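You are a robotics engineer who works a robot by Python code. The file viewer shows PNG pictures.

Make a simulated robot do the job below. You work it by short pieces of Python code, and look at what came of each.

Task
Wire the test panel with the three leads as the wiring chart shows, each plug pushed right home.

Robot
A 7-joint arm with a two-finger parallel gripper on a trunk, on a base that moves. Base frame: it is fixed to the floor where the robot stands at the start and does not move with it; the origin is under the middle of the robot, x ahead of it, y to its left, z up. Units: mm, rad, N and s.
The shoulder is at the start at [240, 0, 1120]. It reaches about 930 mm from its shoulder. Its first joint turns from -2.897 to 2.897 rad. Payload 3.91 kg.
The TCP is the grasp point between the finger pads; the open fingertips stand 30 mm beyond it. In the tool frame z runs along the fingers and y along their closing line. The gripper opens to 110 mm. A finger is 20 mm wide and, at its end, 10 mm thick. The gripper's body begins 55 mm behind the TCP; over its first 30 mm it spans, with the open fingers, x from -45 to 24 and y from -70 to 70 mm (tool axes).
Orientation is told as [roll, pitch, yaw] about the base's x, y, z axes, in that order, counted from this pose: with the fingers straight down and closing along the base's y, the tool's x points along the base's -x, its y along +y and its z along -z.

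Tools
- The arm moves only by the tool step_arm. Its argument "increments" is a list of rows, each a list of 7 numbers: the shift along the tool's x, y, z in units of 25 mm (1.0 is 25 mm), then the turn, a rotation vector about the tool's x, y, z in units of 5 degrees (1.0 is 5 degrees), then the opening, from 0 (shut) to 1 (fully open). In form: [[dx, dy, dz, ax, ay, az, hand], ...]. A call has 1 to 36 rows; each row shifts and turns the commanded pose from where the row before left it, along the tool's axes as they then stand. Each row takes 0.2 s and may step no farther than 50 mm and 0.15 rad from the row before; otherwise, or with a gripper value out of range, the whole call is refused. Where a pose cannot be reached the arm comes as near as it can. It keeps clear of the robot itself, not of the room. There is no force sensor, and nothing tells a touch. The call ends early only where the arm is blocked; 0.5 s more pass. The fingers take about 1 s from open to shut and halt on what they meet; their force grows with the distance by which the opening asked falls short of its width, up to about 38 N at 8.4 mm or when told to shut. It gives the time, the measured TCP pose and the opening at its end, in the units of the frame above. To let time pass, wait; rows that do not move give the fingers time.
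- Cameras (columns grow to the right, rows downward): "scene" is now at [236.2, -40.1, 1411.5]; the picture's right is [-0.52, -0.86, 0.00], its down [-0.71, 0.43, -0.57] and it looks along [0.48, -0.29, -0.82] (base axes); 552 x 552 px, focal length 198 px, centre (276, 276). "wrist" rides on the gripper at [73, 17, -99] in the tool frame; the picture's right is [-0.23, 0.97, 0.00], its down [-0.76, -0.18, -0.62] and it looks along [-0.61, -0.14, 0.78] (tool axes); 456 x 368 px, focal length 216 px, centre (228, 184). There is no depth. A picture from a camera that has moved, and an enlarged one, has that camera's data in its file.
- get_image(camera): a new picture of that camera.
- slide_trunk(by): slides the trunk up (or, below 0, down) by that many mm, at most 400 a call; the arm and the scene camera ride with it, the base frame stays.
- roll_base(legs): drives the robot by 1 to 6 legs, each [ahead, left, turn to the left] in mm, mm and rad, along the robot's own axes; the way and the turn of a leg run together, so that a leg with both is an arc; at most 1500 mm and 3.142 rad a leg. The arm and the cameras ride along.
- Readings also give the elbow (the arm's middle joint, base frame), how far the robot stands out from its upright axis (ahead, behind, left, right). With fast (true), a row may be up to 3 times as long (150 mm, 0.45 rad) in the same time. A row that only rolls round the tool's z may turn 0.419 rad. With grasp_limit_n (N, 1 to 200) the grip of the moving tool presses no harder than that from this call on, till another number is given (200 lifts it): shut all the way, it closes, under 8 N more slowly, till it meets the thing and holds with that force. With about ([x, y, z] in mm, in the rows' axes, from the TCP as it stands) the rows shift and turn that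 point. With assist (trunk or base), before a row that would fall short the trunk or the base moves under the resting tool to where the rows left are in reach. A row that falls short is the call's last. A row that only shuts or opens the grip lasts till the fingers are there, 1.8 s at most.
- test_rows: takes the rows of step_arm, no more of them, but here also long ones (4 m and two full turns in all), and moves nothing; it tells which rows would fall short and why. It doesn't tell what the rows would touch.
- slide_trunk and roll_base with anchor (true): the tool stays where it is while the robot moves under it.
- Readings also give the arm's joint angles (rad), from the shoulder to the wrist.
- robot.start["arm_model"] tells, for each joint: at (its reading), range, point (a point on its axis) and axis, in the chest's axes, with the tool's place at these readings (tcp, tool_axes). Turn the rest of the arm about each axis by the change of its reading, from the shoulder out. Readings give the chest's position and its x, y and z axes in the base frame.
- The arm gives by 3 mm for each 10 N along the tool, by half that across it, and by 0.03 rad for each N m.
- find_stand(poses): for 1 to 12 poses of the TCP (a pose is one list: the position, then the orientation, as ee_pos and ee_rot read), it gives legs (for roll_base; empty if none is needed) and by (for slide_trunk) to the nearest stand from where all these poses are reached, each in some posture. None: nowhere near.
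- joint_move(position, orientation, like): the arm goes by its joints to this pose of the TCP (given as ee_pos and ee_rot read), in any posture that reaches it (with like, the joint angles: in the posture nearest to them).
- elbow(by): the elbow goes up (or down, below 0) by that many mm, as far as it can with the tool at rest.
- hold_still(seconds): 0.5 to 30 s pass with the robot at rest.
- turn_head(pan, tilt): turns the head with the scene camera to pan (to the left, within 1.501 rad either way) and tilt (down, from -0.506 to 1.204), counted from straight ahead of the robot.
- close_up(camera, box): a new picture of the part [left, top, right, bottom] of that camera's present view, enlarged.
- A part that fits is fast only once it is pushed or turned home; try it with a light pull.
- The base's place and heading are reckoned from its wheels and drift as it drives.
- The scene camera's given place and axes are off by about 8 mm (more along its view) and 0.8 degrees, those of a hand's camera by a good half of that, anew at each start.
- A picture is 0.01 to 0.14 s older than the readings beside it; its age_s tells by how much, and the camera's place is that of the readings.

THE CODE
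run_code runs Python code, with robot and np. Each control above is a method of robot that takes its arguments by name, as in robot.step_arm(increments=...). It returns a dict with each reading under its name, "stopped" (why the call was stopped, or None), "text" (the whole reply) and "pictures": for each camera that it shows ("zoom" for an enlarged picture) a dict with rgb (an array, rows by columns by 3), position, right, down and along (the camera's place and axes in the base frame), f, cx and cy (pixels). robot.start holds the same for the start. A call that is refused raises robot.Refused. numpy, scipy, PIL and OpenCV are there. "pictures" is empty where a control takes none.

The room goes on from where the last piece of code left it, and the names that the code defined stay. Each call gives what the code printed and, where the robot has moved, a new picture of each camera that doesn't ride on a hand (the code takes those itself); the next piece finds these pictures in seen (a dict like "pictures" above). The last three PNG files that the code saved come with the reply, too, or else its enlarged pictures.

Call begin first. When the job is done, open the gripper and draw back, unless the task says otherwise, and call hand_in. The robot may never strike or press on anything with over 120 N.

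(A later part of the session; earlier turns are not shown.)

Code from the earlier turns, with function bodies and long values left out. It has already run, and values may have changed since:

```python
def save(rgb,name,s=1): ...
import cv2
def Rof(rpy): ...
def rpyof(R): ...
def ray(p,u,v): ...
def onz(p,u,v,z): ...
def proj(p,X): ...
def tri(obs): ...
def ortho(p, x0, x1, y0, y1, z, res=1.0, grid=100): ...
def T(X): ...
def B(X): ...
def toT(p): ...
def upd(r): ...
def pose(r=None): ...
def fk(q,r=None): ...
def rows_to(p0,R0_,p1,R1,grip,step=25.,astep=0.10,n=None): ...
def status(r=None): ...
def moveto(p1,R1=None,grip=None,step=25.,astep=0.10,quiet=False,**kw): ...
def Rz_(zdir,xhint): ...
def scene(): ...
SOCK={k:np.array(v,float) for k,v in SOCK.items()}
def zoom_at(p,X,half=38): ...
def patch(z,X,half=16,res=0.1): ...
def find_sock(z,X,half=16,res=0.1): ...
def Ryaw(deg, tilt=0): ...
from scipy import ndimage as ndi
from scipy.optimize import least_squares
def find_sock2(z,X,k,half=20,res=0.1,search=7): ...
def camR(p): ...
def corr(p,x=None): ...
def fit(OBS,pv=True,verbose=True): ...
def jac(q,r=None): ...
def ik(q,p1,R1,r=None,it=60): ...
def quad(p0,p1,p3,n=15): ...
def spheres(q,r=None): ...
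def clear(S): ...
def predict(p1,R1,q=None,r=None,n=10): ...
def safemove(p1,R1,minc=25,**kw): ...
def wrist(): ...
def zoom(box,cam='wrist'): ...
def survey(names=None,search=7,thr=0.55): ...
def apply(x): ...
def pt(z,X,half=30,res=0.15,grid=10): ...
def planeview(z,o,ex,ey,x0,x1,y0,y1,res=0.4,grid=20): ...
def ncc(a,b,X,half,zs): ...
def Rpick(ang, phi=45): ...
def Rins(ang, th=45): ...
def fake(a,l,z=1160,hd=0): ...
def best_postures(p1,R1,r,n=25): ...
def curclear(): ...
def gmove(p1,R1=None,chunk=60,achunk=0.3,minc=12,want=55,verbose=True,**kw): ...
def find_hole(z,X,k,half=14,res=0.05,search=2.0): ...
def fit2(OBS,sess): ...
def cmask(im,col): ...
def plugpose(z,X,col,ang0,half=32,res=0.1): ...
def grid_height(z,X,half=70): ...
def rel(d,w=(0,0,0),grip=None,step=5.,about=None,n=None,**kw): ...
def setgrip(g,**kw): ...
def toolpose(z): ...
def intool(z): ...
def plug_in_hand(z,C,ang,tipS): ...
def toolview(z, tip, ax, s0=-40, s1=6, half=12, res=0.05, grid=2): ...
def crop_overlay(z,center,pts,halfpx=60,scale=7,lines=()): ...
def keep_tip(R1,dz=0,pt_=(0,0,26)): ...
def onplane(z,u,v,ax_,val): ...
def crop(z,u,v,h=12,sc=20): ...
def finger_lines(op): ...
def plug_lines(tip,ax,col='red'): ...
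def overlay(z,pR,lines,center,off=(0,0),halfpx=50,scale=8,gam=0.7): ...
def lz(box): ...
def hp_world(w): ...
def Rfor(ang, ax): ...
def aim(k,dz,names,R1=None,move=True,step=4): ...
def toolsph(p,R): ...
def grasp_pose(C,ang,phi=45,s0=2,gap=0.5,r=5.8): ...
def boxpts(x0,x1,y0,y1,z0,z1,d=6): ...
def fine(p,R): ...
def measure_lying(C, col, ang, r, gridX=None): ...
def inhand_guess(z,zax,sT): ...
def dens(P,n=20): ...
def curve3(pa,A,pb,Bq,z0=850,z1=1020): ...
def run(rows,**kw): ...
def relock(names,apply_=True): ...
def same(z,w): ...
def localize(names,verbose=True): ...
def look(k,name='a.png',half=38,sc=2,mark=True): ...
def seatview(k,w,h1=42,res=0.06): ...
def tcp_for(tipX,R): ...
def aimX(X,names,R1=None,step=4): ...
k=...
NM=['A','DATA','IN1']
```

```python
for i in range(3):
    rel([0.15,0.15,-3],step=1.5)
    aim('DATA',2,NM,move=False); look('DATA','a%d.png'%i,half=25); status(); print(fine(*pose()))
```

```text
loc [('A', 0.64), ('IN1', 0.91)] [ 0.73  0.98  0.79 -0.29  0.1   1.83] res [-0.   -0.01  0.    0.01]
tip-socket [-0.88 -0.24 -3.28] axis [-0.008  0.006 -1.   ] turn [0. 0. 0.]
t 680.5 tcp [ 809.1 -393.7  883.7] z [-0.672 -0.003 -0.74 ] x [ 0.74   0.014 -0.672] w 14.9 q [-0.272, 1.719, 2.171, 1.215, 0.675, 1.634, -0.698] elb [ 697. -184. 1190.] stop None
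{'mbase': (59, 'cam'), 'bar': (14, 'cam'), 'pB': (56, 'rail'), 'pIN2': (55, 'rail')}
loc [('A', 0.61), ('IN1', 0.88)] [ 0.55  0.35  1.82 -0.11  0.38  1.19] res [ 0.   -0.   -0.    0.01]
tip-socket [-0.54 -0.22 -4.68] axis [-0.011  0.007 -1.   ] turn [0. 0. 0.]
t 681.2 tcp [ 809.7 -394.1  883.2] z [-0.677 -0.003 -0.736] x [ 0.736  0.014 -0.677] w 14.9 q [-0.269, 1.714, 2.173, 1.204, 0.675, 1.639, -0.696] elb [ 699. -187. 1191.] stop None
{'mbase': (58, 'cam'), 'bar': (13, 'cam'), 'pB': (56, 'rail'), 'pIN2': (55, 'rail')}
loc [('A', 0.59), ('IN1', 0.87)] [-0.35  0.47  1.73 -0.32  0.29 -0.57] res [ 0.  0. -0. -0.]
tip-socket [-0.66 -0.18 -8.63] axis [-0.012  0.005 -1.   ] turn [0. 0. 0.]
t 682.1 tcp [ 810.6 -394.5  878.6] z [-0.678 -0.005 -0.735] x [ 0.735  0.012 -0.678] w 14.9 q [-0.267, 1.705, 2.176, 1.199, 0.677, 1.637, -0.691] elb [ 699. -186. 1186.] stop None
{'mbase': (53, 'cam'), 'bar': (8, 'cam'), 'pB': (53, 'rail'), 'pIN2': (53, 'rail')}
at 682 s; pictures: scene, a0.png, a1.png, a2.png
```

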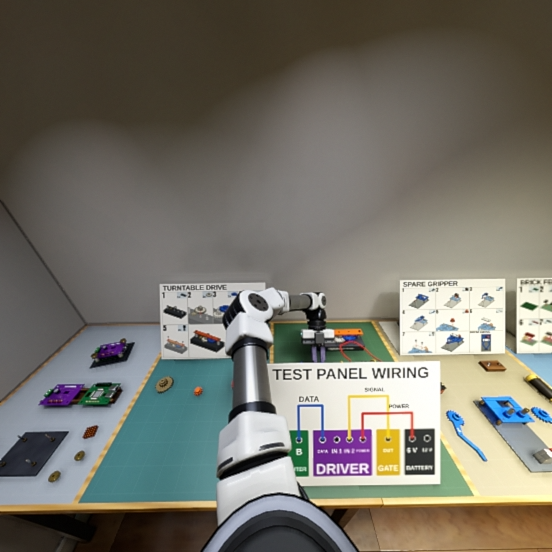

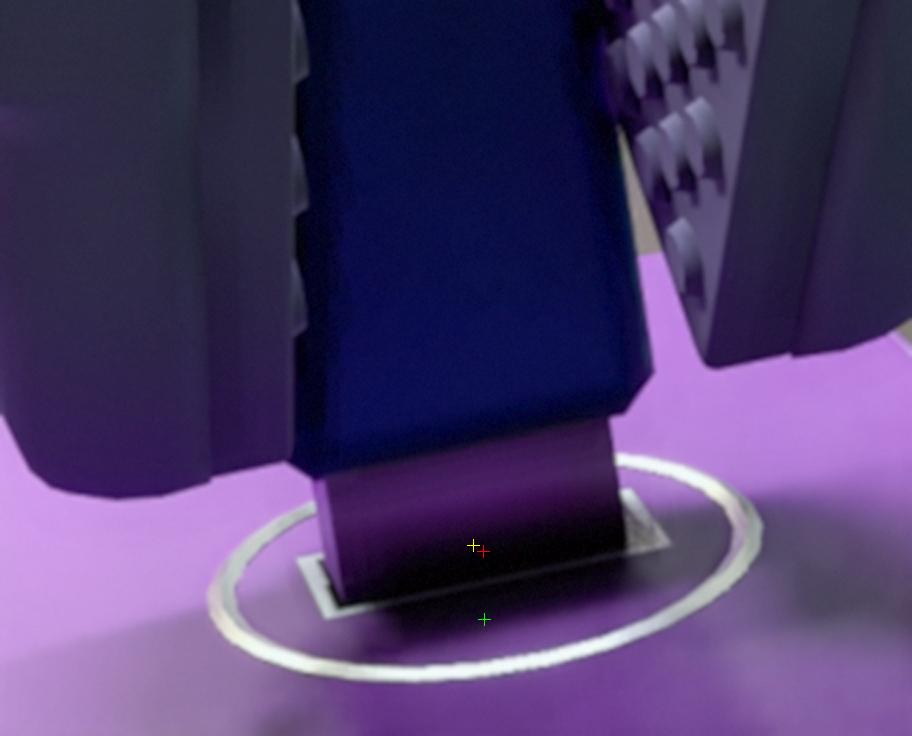

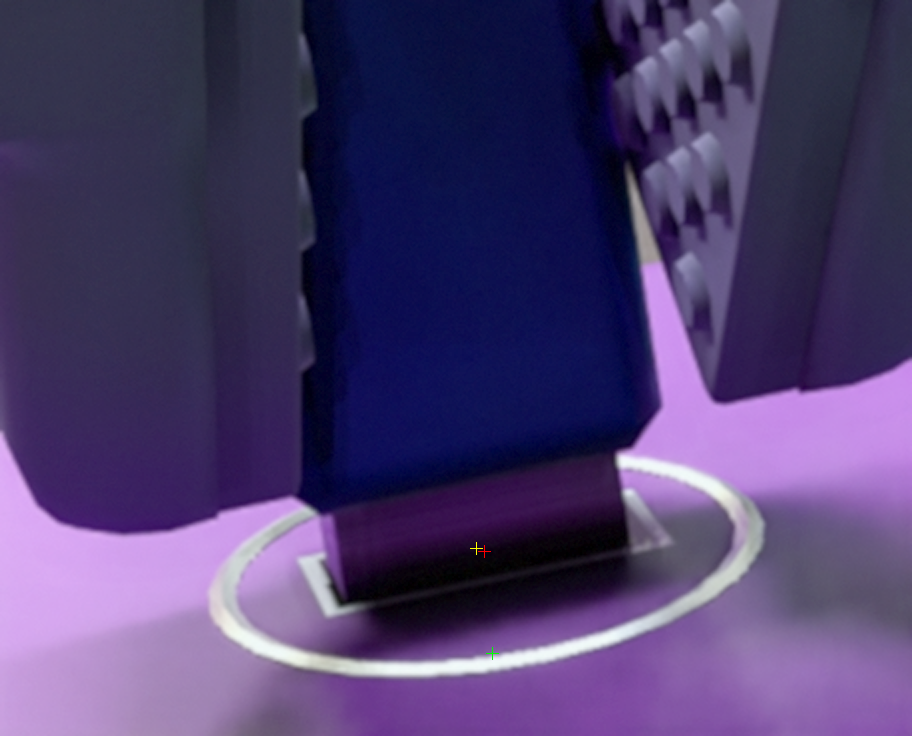

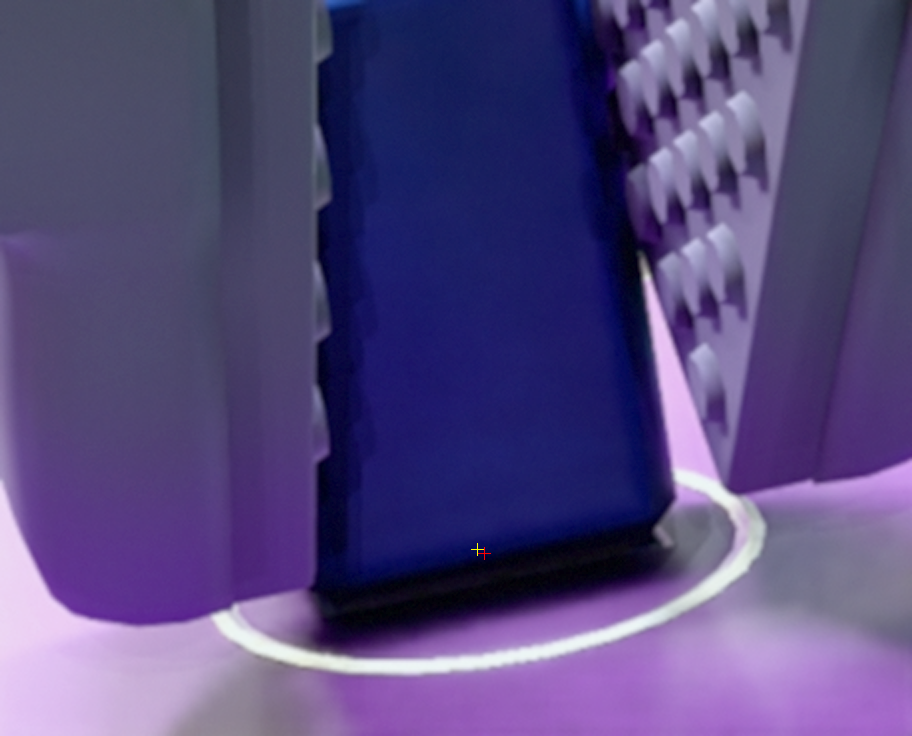

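```python
for i in range(2):
    rel([0.1,0,-2.6],step=1.5)
    aim('DATA',2,NM,move=False); look('DATA','a%d.png'%i,half=25); status(); print(fine(*pose()))
```

```text
loc [('A', 0.57), ('IN1', 0.86)] [ 0.19  0.17  0.95 -0.    0.12  1.02] res [ 0. -0. -0.  0.]
tip-socket [-0.79 -0.13 -9.14] axis [-0.016  0.005 -1.   ] turn [0. 0. 0.]
t 682.6 tcp [ 810.7 -394.6  878.6] z [-0.679 -0.004 -0.734] x [ 0.734  0.014 -0.679] w 14.9 q [-0.264, 1.703, 2.176, 1.194, 0.677, 1.641, -0.691] elb [ 699. -190. 1189.] stop None
{'mbase': (53, 'cam'), 'bar': (8, 'cam'), 'pB': (54, 'rail'), 'pIN2': (53, 'rail')}
loc [('A', 0.57), ('IN1', 0.84)] [-1.06  0.09  1.64 -0.03 -0.27  0.57] res [ 0. -0. -0.  0.]
tip-socket [-0.62 -0.11 -9.14] axis [-0.019  0.003 -1.   ] turn [0. 0. 0.]
t 683.2 tcp [ 810.9 -394.5  878.4] z [-0.682 -0.006 -0.732] x [ 0.732  0.012 -0.682] w 14.9 q [-0.264, 1.698, 2.176, 1.187, 0.675, 1.646, -0.686] elb [ 700. -187. 1186.] stop None
{'mbase': (52, 'cam'), 'bar': (7, 'cam'), 'pB': (54, 'rail'), 'pIN2': (53, 'rail')}
at 683 s; pictures: scene, a0.png, a1.png
```

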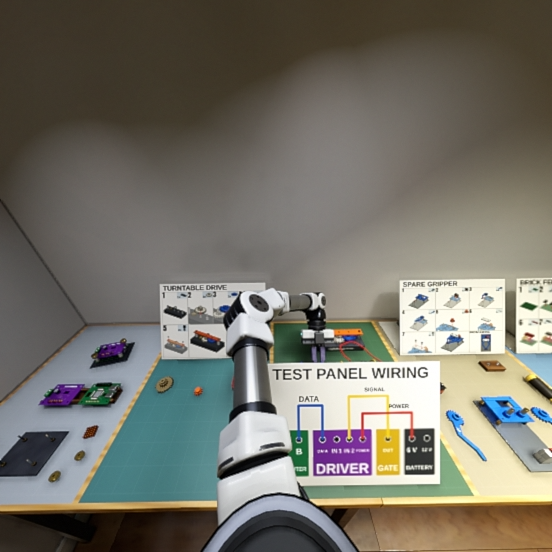

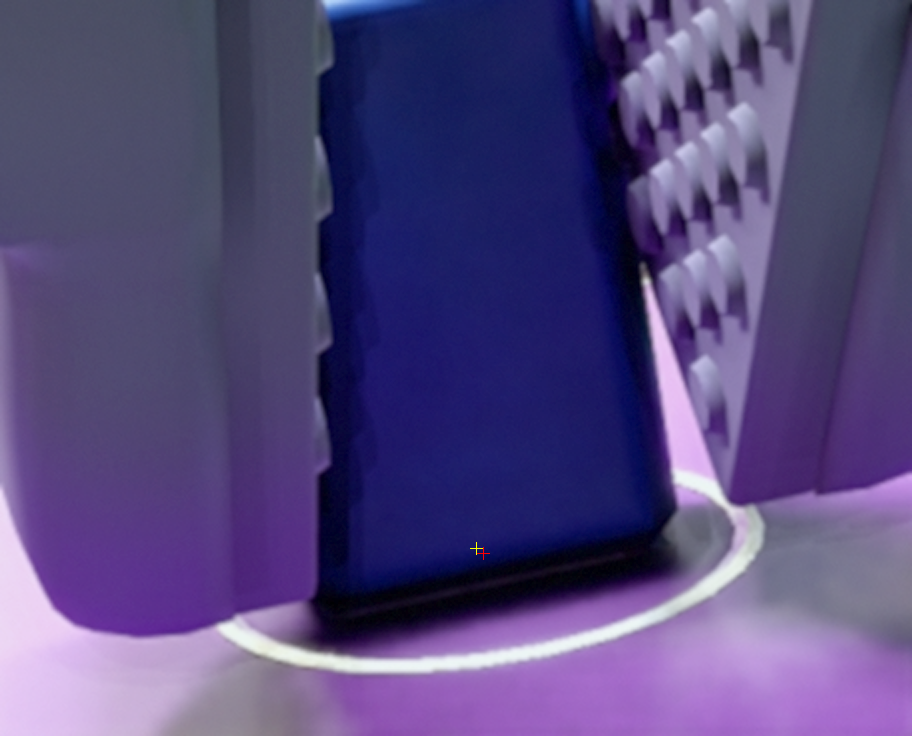

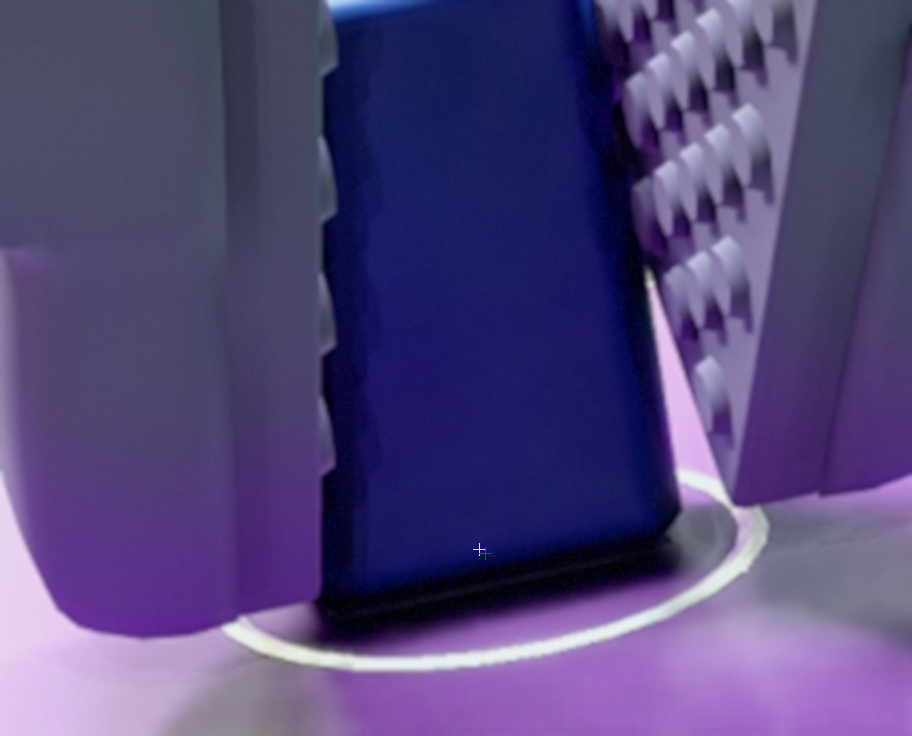

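```python
rel([-0.5,0,8],step=2)
aim('DATA',2,NM,move=False)
rel([0,0,1.7],step=1)
aim('DATA',2,NM,move=False); look('DATA','a0.png',half=25); status()
rel([0.3,0,-7.5],step=1.5)
aim('DATA',2,NM,move=False); look('DATA','a1.png',half=25)
rel([-0.8,0,6.0],step=2)
aim('DATA',2,NM,move=False)
setgrip(0.25); upd(robot.hold_still(seconds=0.5))
aim('DATA',2,NM,move=False); look('DATA','a2.png',half=45); status()
```

```text
loc [('A', 0.58), ('IN1', 0.85)] [-0.9  -0.04  0.93  0.17 -0.56  1.86] res [-0.   -0.01 -0.    0.01]
tip-socket [-0.33 -0.17 -9.12] axis [-0.005  0.    -1.   ] turn [0. 0. 0.]
loc [('A', 0.58), ('IN1', 0.85)] [ 0.61 -0.25  1.68  0.29  0.26  2.38] res [ 0.   -0.01 -0.    0.01]
tip-socket [-0.39 -0.18 -9.13] axis [ 0.     0.002 -1.   ] turn [0. 0. 0.]
t 685.0 tcp [ 810.1 -394.5  878.9] z [-0.669 -0.005 -0.743] x [ 0.743  0.011 -0.669] w 14.9 q [-0.271, 1.705, 2.183, 1.213, 0.684, 1.611, -0.689] elb [ 699. -189. 1193.] stop None
loc [('A', 0.58), ('IN1', 0.88)] [-0.71  0.77  1.11 -0.18 -0.5   1.96] res [-0.   -0.01 -0.    0.01]
tip-socket [-0.65 -0.14 -9.19] axis [-0.016  0.003 -1.   ] turn [0. 0. 0.]
loc [('A', 0.59), ('IN1', 0.87)] [-0.47  0.14  1.26  0.03 -0.21  1.3 ] res [ 0.   -0.01 -0.    0.01]
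tip-socket [-0.25 -0.17 -9.06] axis [-0.002  0.003 -1.   ] turn [0. 0. 0.]
loc [('A', 0.58), ('IN1', 0.87)] [ 1.35 -0.1   0.43  0.27  0.28  2.58] res [-0.   -0.01  0.    0.01]
tip-socket [-0.19 -1.05 -9.92] axis [-0.001  0.001 -1.   ] turn [0. 0. 0.]
t 688.8 tcp [ 809.8 -394.8  877.8] z [-0.671 -0.007 -0.742] x [ 0.742  0.011 -0.671] w 27.9 q [-0.267, 1.7, 2.182, 1.206, 0.684, 1.616, -0.689] elb [ 701. -188. 1193.] stop None
at 689 s; pictures: scene, a0.png, a1.png, a2.png
```

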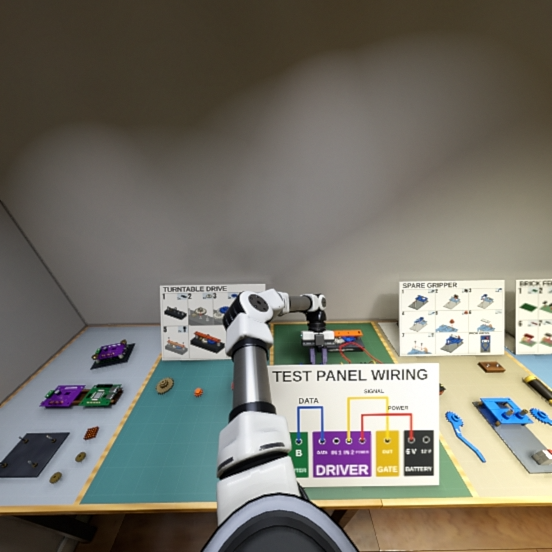

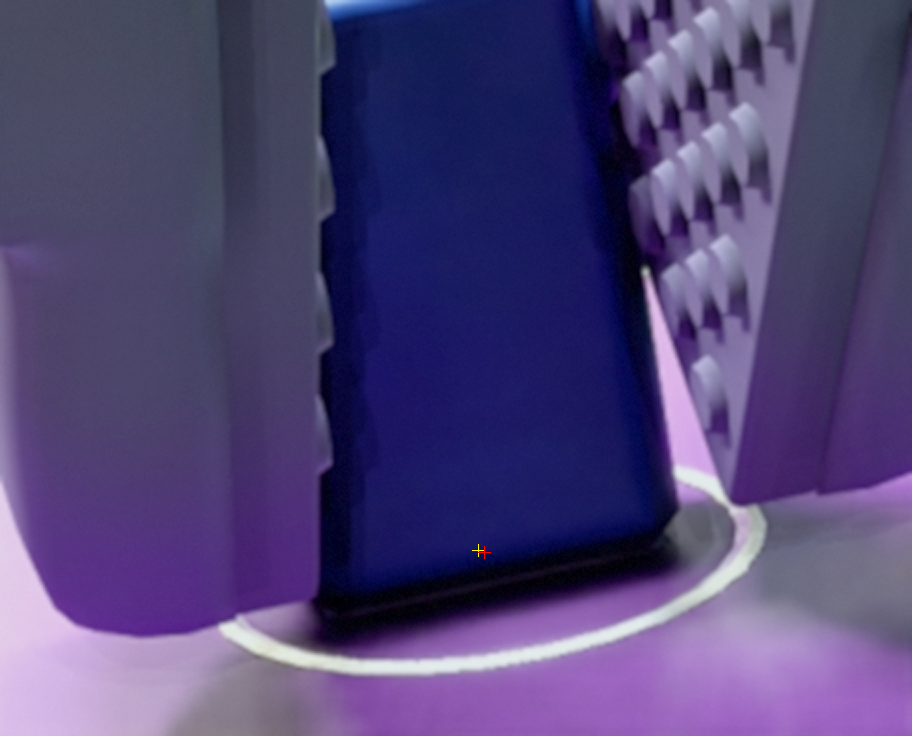

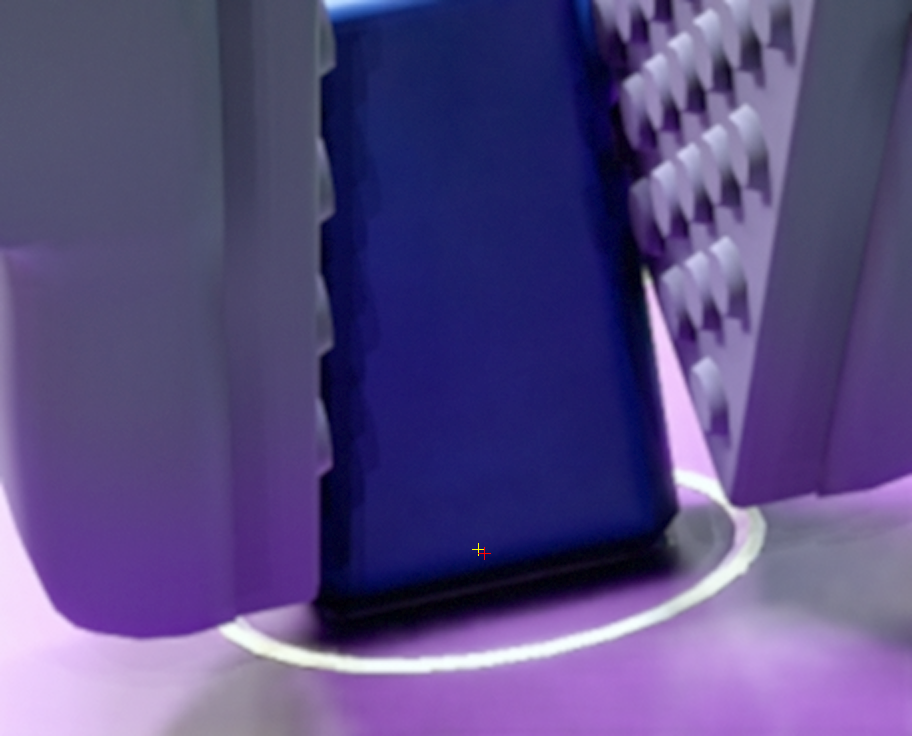

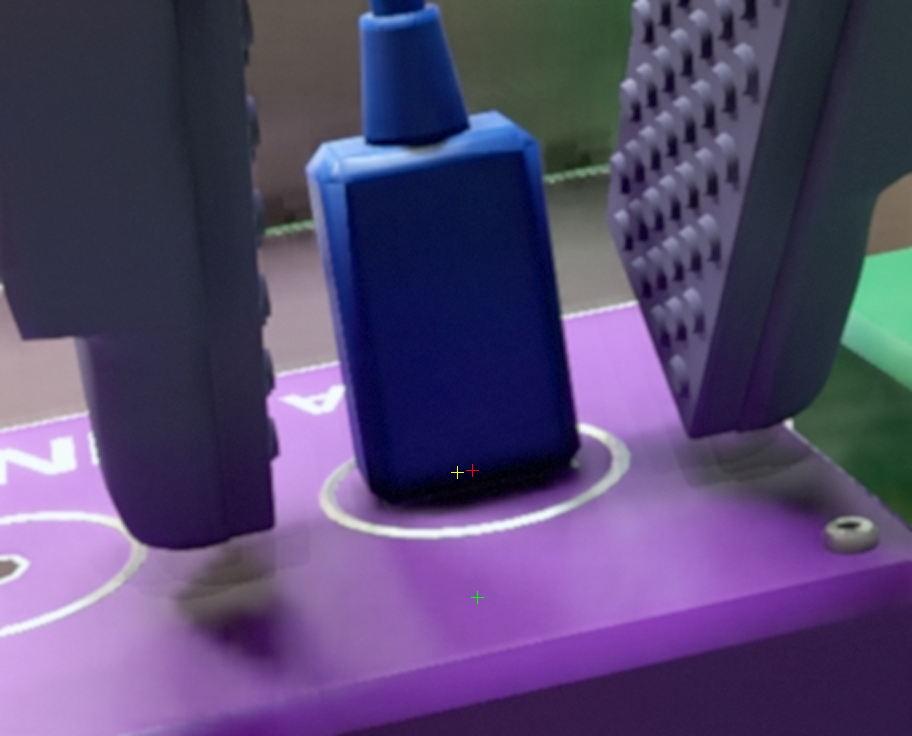

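```python
rel([4,0,10],step=4)
rel([18,0,22],step=8)
w=wrist(); save(w['rgb'],'w.png',2); status(); print(fine(*pose()),curclear())
ims=[seatview(k,w) for k in ('B','DATA','IN2','PWR')]
save(np.hstack(ims),'seat.png')
```

```text
t 690.9 tcp [ 832.1 -394.4  910.9] z [-0.671 -0.007 -0.742] x [ 0.742  0.011 -0.671] w 27.9 q [-0.243, 1.724, 2.159, 1.117, 0.667, 1.703, -0.667] elb [ 702. -197. 1201.] stop None
{'bar': (42, 'cam')} {'chart': 58, 'signL': 111, 'signR': 266, 'model': 45, 'wall': 54}
at 691 s; pictures: scene, w.png, seat.png
```

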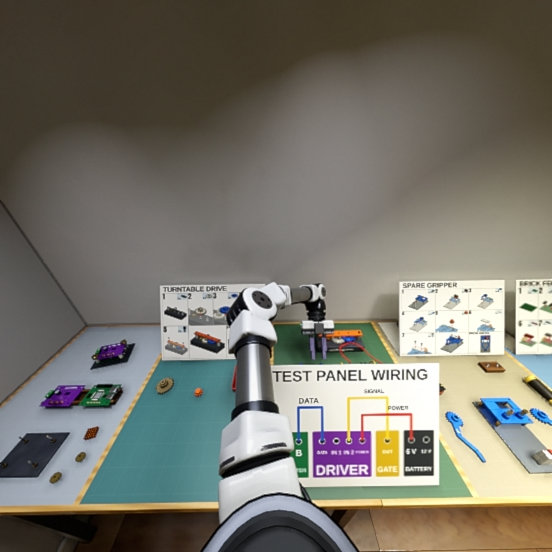

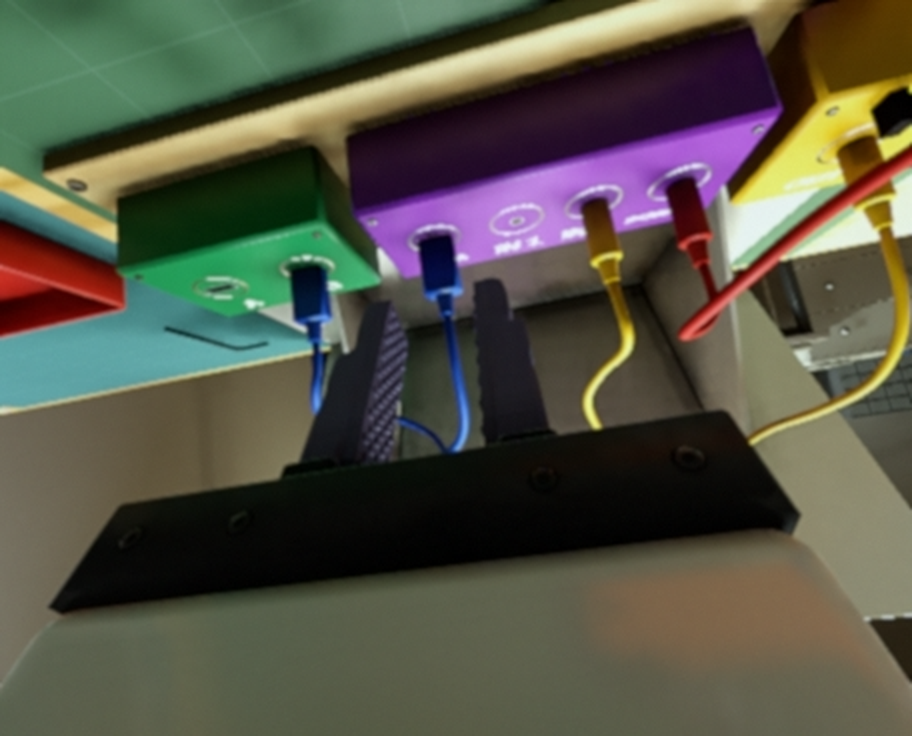

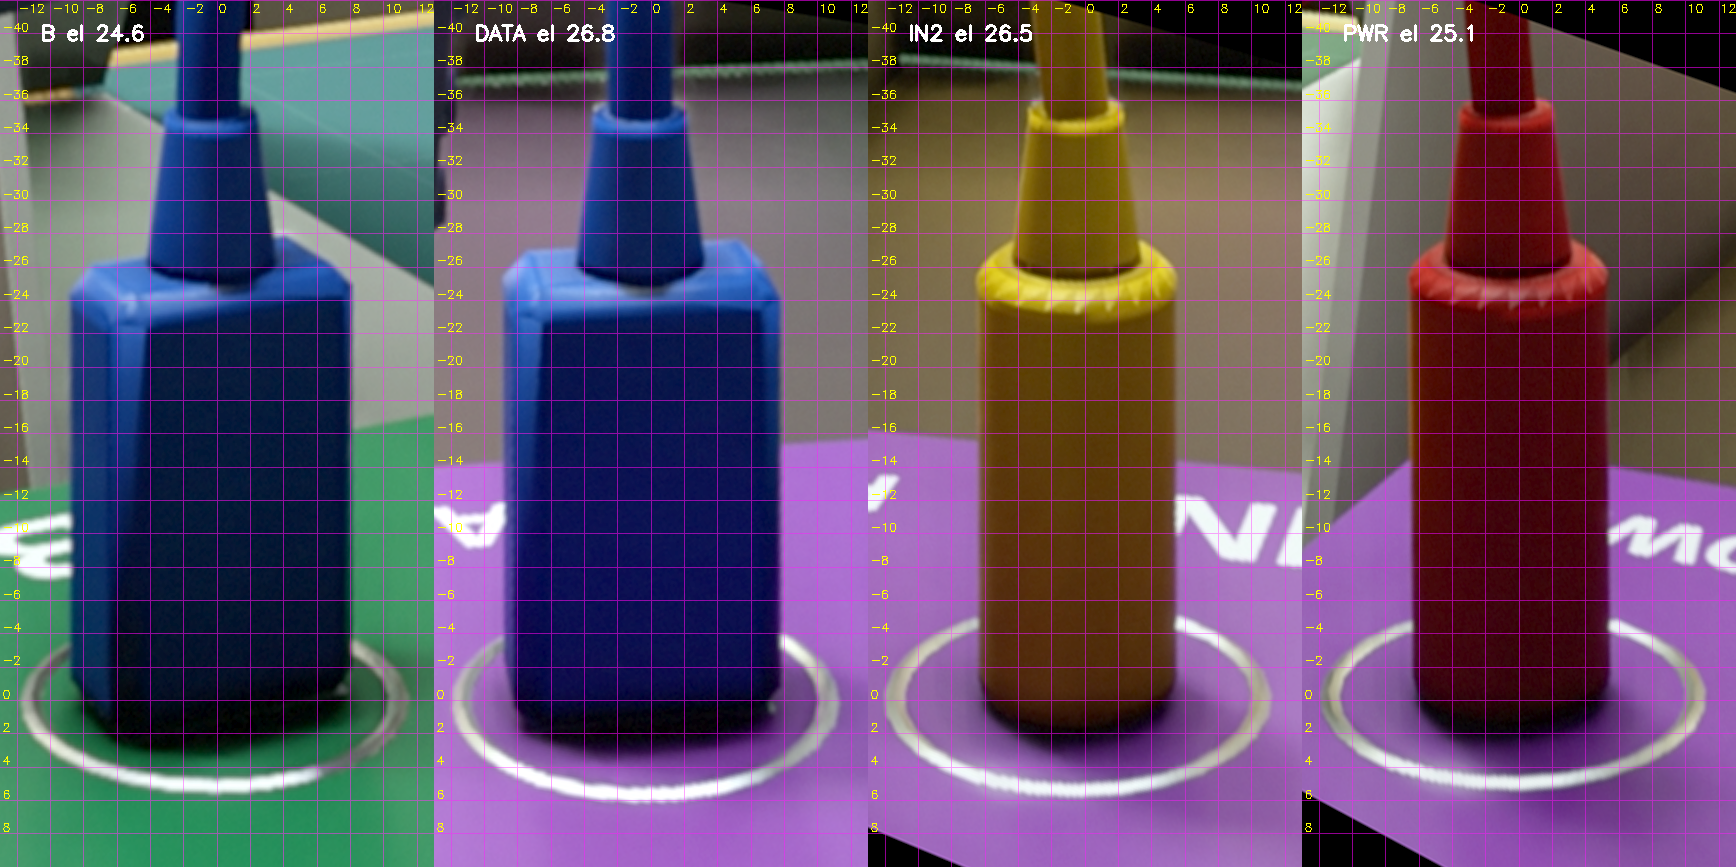

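```python
gmove([842,-394,975],Rins(0.8,38),step=15)
gmove([840,-410,1000],Rins(0.8,25),step=15)
gmove([850,-530,1000],Rins(0.8,25),step=20)
w=wrist(); save(w['rgb'],'w.png',2); print(fine(*pose()),curclear())
ims=[seatview(k,w) for k in ('IN2','PWR','OUT','6V')]
save(np.hstack(ims),'seat.png')
```

```text
[ 835. -394.  942.] [-0.26  1.79  2.13  1.16  0.66  1.7  -0.69] [ 696. -192. 1227.] chest z 1165.9 {'chart': 81, 'signL': 122, 'signR': 269, 'model': 83, 'wall': 57}
[ 843. -394.  976.] [-0.28  1.84  2.1   1.16  0.65  1.73 -0.7 ] [ 692. -187. 1243.] chest z 1166.0 {'chart': 99, 'signL': 132, 'signR': 274, 'model': 119, 'wall': 53}
t 692.9 tcp [ 843.3 -393.5  976.1] z [-0.617 -0.013 -0.787] x [ 0.787  0.016 -0.617] w 27.9 q [-0.278, 1.84, 2.101, 1.162, 0.649, 1.73, -0.702] elb [ 692. -187. 1243.] stop None
[ 839. -412.  999.] [-0.35  1.95  2.    1.37  0.77  1.55 -0.82] [ 675. -169. 1281.] chest z 1161.1 {'chart': 135, 'signL': 164, 'signR': 270, 'model': 134, 'wall': 99}
t 694.0 tcp [ 839.3 -411.7  999.4] z [-0.421 -0.005 -0.907] x [ 0.907  0.009 -0.421] w 27.9 q [-0.353, 1.946, 1.998, 1.372, 0.768, 1.552, -0.817] elb [ 675. -169. 1281.] stop None
[ 845. -469.  998.] [-0.21  1.91  2.    1.25  0.76  1.58 -0.87] [ 692. -214. 1264.] chest z 1161.1 {'chart': 116, 'signL': 211, 'signR': 215, 'model': 131, 'wall': 93}
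[ 850. -529. 1001.] [-0.05  1.86  2.    1.08  0.76  1.62 -0.9 ] [ 694. -268. 1252.] chest z 1161.1 {'chart': 101, 'signL': 242, 'signR': 161, 'model': 128, 'wall': 87}
t 696.3 tcp [ 850.5 -529.  1000.8] z [-0.424 -0.007 -0.906] x [ 0.906  0.01  -0.424] w 27.9 q [-0.054, 1.859, 1.998, 1.082, 0.761, 1.621, -0.895] elb [ 694. -268. 1252.] stop None
{} {'chart': 101, 'signL': 242, 'signR': 161, 'model': 128, 'wall': 87}
at 696 s; pictures: scene, w.png, seat.png
```

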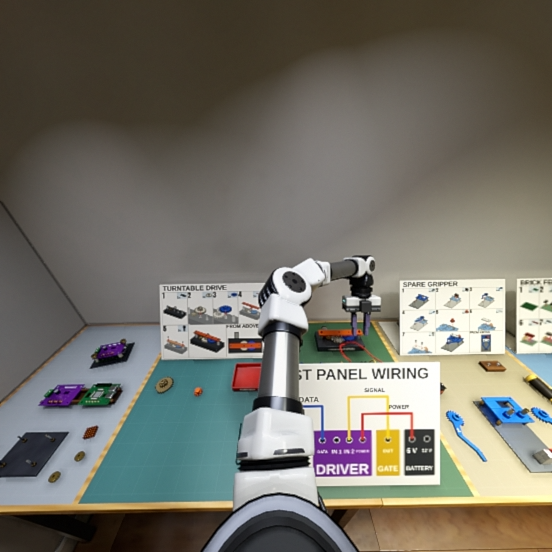

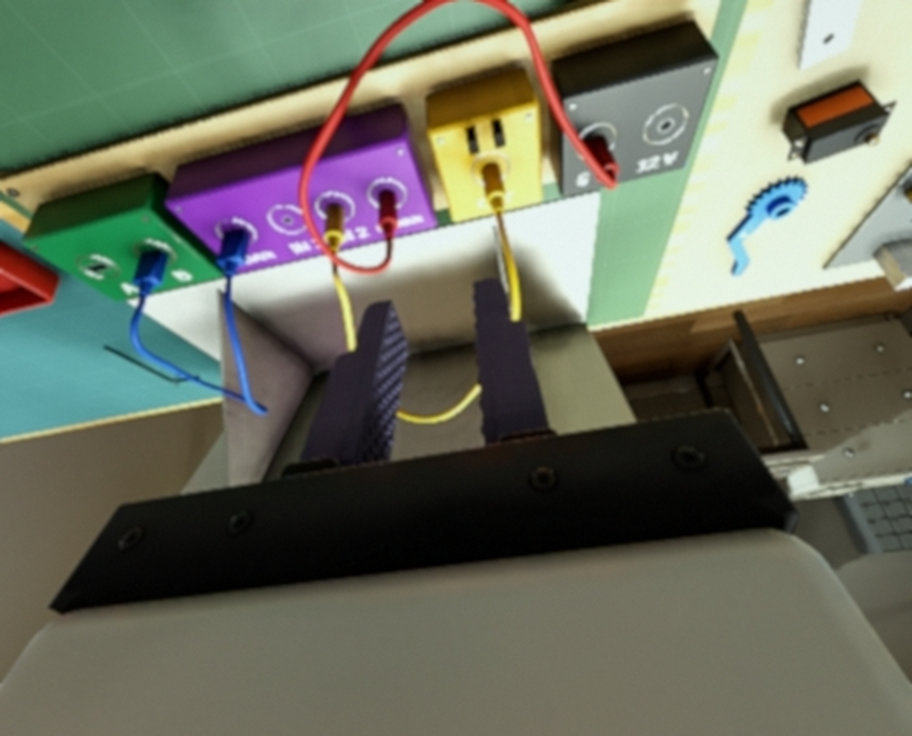

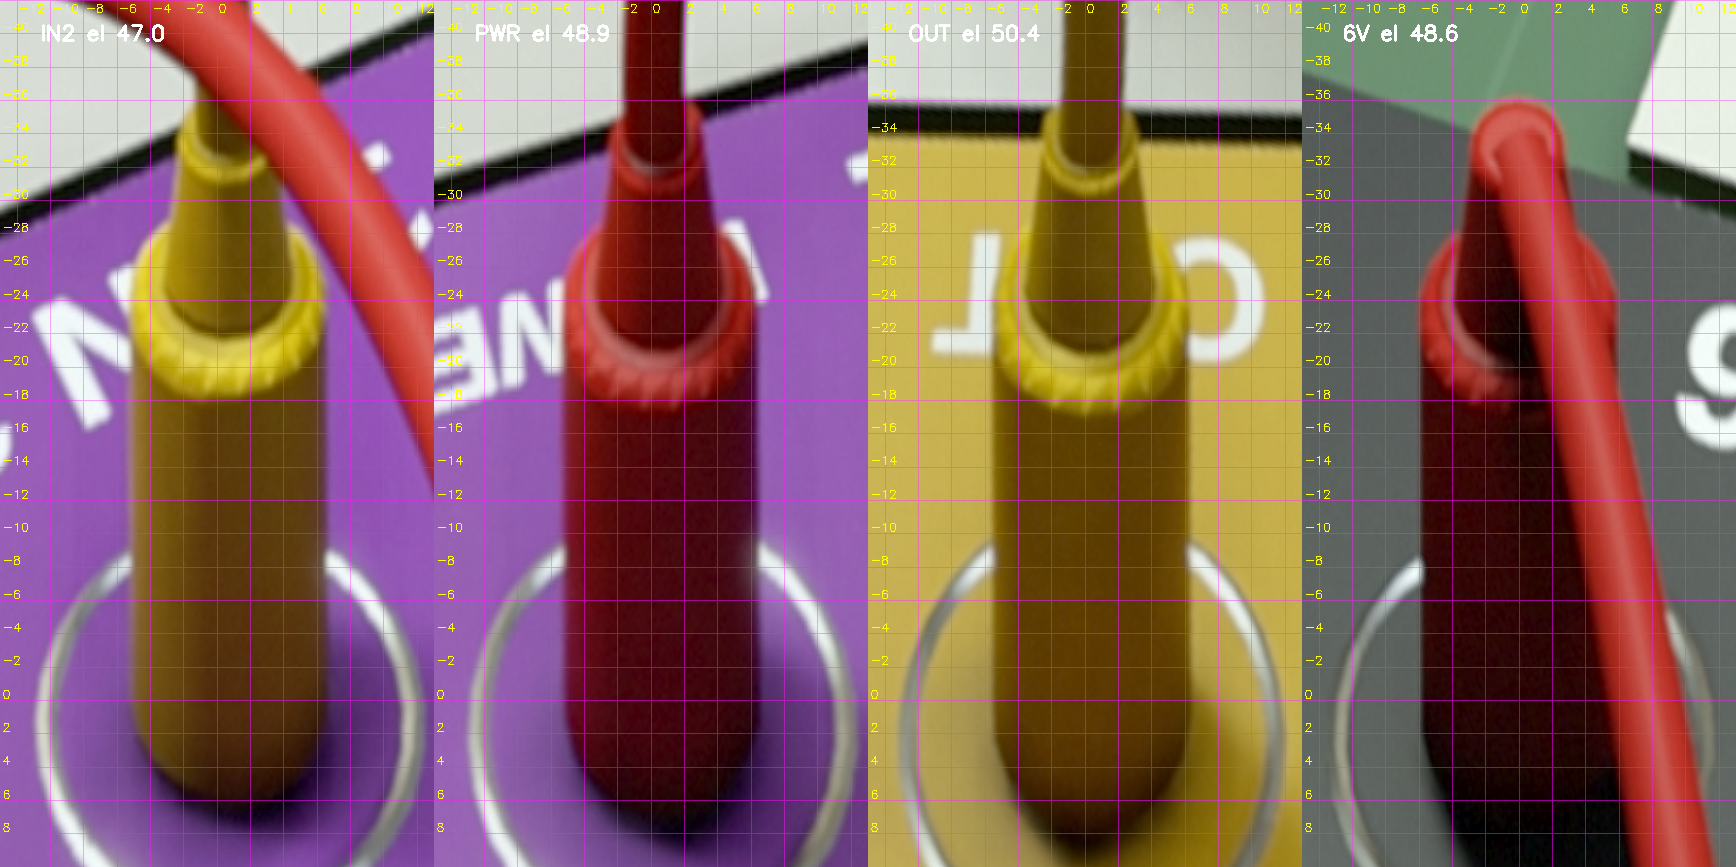

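```python
pt_=np.array([842.,-560,955]); Rt=Rins(0.8,43)
print(fine(pt_,Rt),predict(pt_,Rt))
gmove(pt_,Rt,step=12)
w=localize(['IN1','12V','A']); save(w['rgb'],'w.png',2); print(fine(*pose()),curclear())
ims=[seatview(k,w) for k in ('IN2','PWR','OUT','6V')]
save(np.hstack(ims),'seat.png')
```

```text
{} (array([ 0.175,  1.619,  2.013,  0.597,  0.662,  1.928, -0.776]), np.float64(1.1988072604842333e-05), {'chart': 17, 'signL': 223, 'signR': 117, 'model': 89, 'wall': 42})
[ 845. -546.  978.] [ 0.04  1.75  2.    0.89  0.71  1.75 -0.85] [ 702. -302. 1210.] chest z 1161.1 {'chart': 64, 'signL': 226, 'signR': 140, 'model': 117, 'wall': 64}
  elbow raised None [ 686. -332. 1253.]
[ 842. -559.  957.] [ 0.23  1.7   2.36  0.6   0.35  1.88 -0.68] [ 691. -363. 1187.] chest z 1162.5 {'chart': 37, 'signL': 245, 'signR': 118, 'model': 89, 'wall': 41}
t 699.8 tcp [ 842.2 -558.9  956.6] z [-0.683 -0.008 -0.73 ] x [ 0.73   0.01  -0.683] w 27.9 q [0.234, 1.703, 2.358, 0.599, 0.354, 1.878, -0.679] elb [ 691. -363. 1187.] stop None
loc [('12V', 0.89)] [ 0.02  0.01 -0.   -0.01  0.01  0.01] res [0. 0.]
{} {'chart': 37, 'signL': 245, 'signR': 118, 'model': 89, 'wall': 41}
at 700 s; pictures: scene, w.png, seat.png
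```

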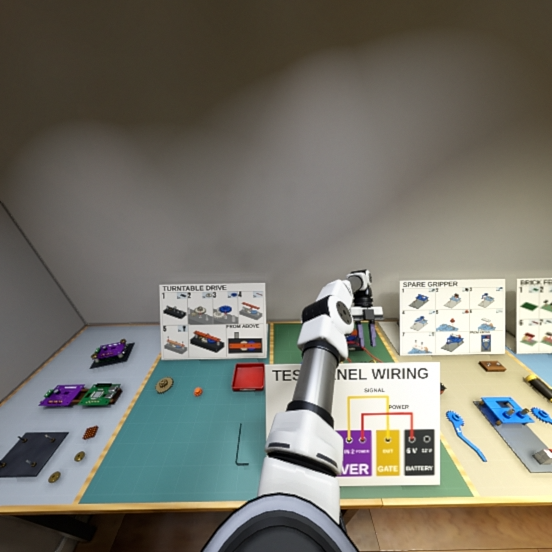

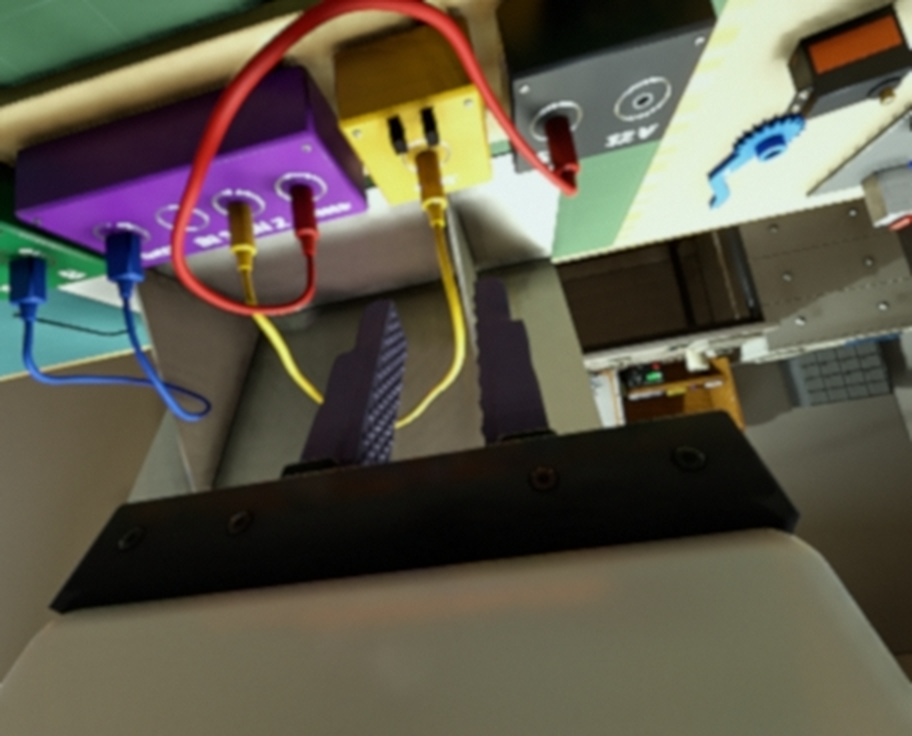

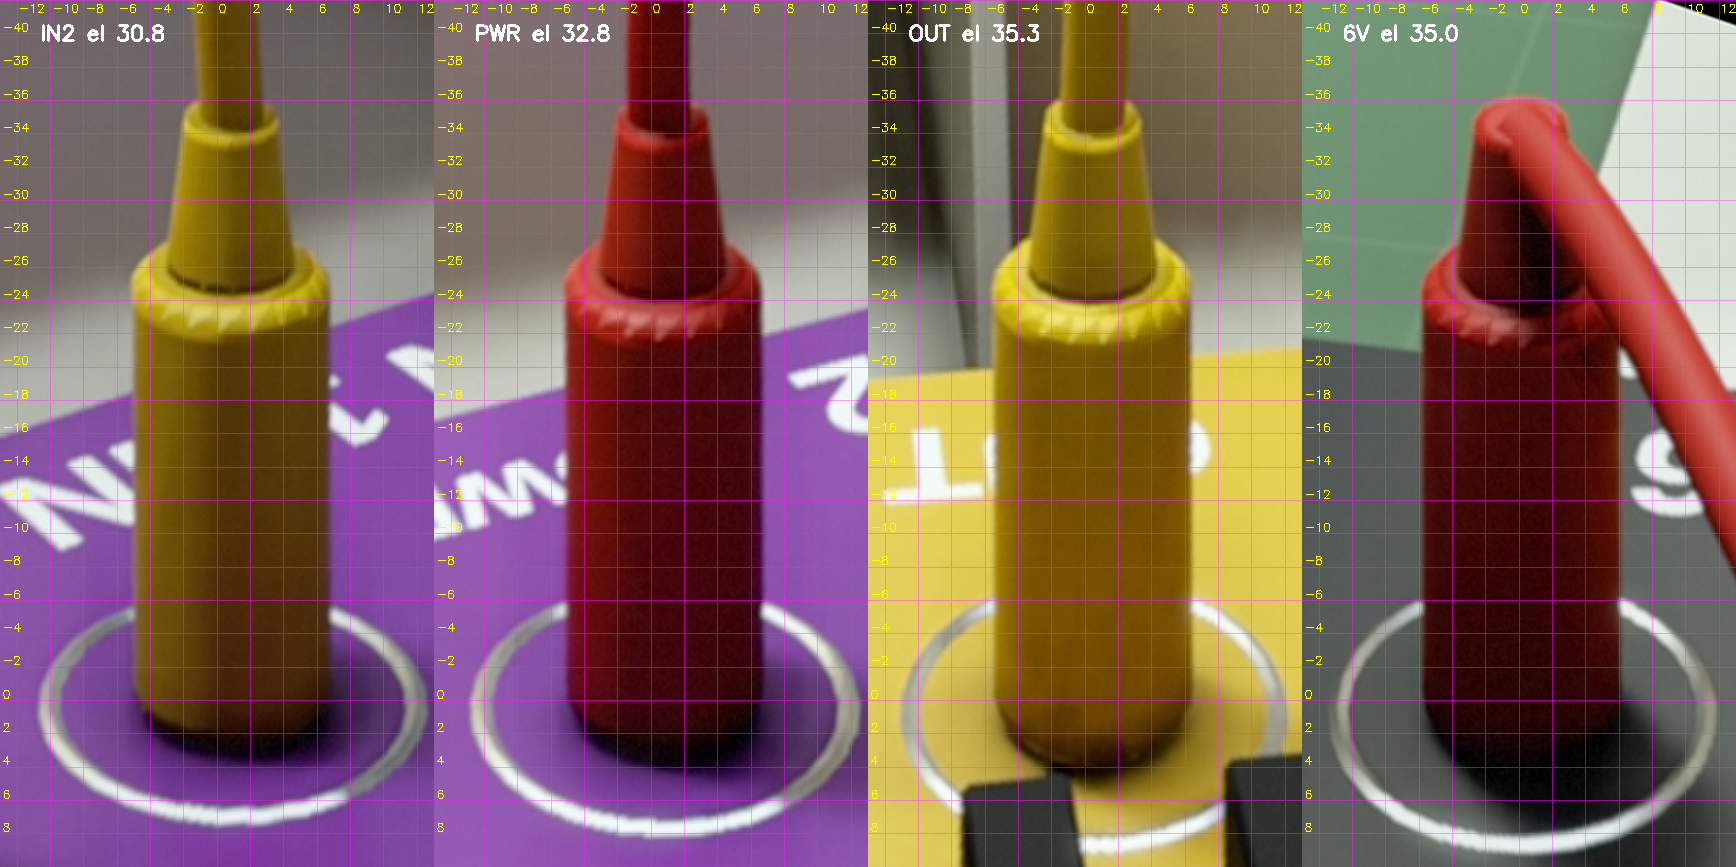

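```python
def samp(z,X):
    D=X-z['position']; zz=D@z['along']; u=z['cx']+z['f']*(D@z['right'])/zz; v=z['cy']+z['f']*(D@z['down'])/zz
    return cv2.remap(z['rgb'].astype(np.float32),(u-0.5).astype(np.float32),(v-0.5).astype(np.float32),cv2.INTER_CUBIC),u,v
def ringpts(z,c,full=False):
    c=c.copy()
    for it in range(3):
        d=z['position']-c; a0=np.arctan2(d[1],d[0]); th=a0+np.radians(np.arange(-180,180,3) if full else np.arange(-135,136,3))
        rr=np.arange(8.5,14,0.04); X=c+np.stack([np.cos(th)[:,None]*rr,np.sin(th)[:,None]*rr,0*th[:,None]*rr],-1)
        im,u,v=samp(z,X); g=ndi.gaussian_filter1d(im.min(2) if k!='OUT' else im[...,2],3,axis=1)
        base=np.linspace(0,1,len(rr))[None]; g=g-(g[:,:8].mean(1)[:,None]*(1-base)+g[:,-8:].mean(1)[:,None]*base)
        pk=g.max(1); wv=np.clip(g-0.5*pk[:,None],0,None); r=(wv*rr).sum(1)/(wv.sum(1)+1e-9); sd=np.sqrt((wv*(rr-r[:,None])**2).sum(1)/(wv.sum(1)+1e-9))
        ok=(pk>18)&(sd<0.45); P=c+np.stack([np.cos(th)*r,np.sin(th)*r,0*r],-1)[ok]
        s=least_squares(lambda x:np.hypot(P[:,0]-x[0],P[:,1]-x[1])-x[2],[c[0],c[1],11.1],loss='soft_l1',f_scale=0.05); c[:2]=s.x[:2]
    good=abs(s.fun)<0.3
    return np.array([proj(z,p) for p in P[good]]),c,s.x[2],np.std(s.fun[good]),good.sum()
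w=wrist(); ZS={}; RP={}
for k in ('DATA','IN2','PWR','OUT','6V','12V'):
    u,v=proj(w,SOCK[k]); 
    ZS[k]=same(zoom_at(w,SOCK[k]+[0,0,13],36),w); RP[k]=ringpts(ZS[k],SOCK[k],k=='12V'); print(k,(RP[k][1]-SOCK[k]).round(2),RP[k][2:])
```

```text
DATA [0.45 0.95 0.  ] (np.float64(11.09042247492472), np.float64(0.07743635978821847), np.int64(89))
IN2 [0.57 0.62 0.  ] (np.float64(10.992771969205492), np.float64(0.055205343105962645), np.int64(91))
PWR [0.62 0.54 0.  ] (np.float64(10.984219566502345), np.float64(0.05098977816715955), np.int64(91))
OUT [0.72 0.42 0.  ] (np.float64(10.951638149278807), np.float64(0.0651078655544187), np.int64(70))
6V [0.72 0.38 0.  ] (np.float64(10.936908345473434), np.float64(0.10206546133634628), np.int64(91))
12V [0.61 0.33 0.  ] (np.float64(10.983274761006307), np.float64(0.11780121943197613), np.int64(120))
at 700 s; pictures: 1688_zoom.png, 1689_zoom.png, 1690_zoom.png
```

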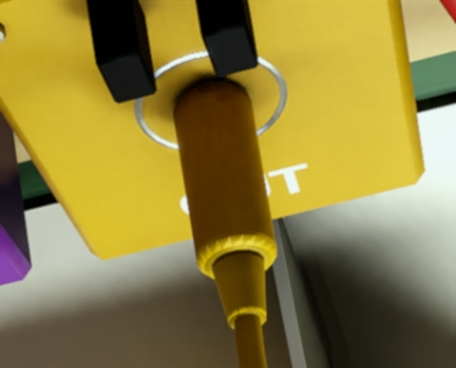

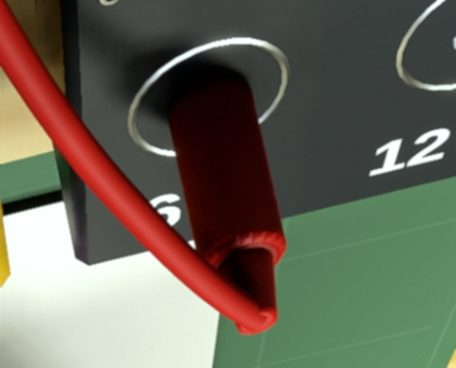

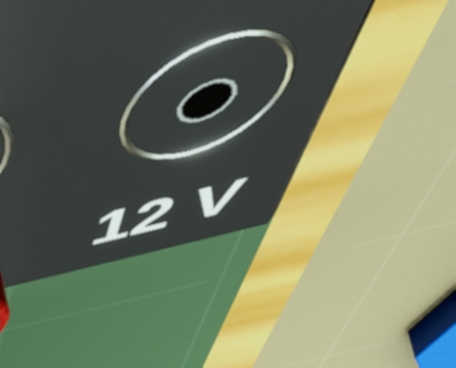

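```python
def unwrap(z,c,r=5.85,h0=-3,h1=28):
    d=z['position']-c; a0=np.arctan2(d[1],d[0]); th=a0+np.radians(np.arange(-60,60.1,0.5)); hh=np.arange(h1,h0,-0.04)
    X=c+np.stack([np.cos(th)[None]*r+0*hh[:,None],np.sin(th)[None]*r+0*hh[:,None],hh[:,None]+0*th[None]],-1)
    im,u,v=samp(z,X); return np.clip(im,0,255),hh
ims=[]
for k in ('IN2','PWR','OUT','6V'):
    im,hh=unwrap(ZS[k],RP[k][1]); g=im[...,0]; 
    hs=[]
    for c0 in (40,80,120,160):
        pr=ndi.gaussian_filter1d(g[:,c0:c0+40].mean(1),3,order=1); sel=(hh>22.5)&(hh<26.5); hs.append(hh[sel][np.argmin(pr[sel])])
    print(k,np.round(hs,2))
    im=(255*(im/255)**0.6).astype(np.uint8).copy()
    for h in range(-2,28,2):
        r=int((28-h)/0.04); cv2.line(im,(0,r),(25,r),(255,255,255),1); cv2.putText(im,str(h),(27,r+4),0,0.4,(255,255,255),1)
    ims.append(im)
save(np.hstack(ims),'un.png')
```

```text
IN2 [24.4  24.44 25.   25.04]
PWR [24.36 25.   25.08 25.08]
OUT [25.16 25.2  25.28 25.36]
6V [25.04 25.08 25.68 25.92]
at 700 s; pictures: un.png
```

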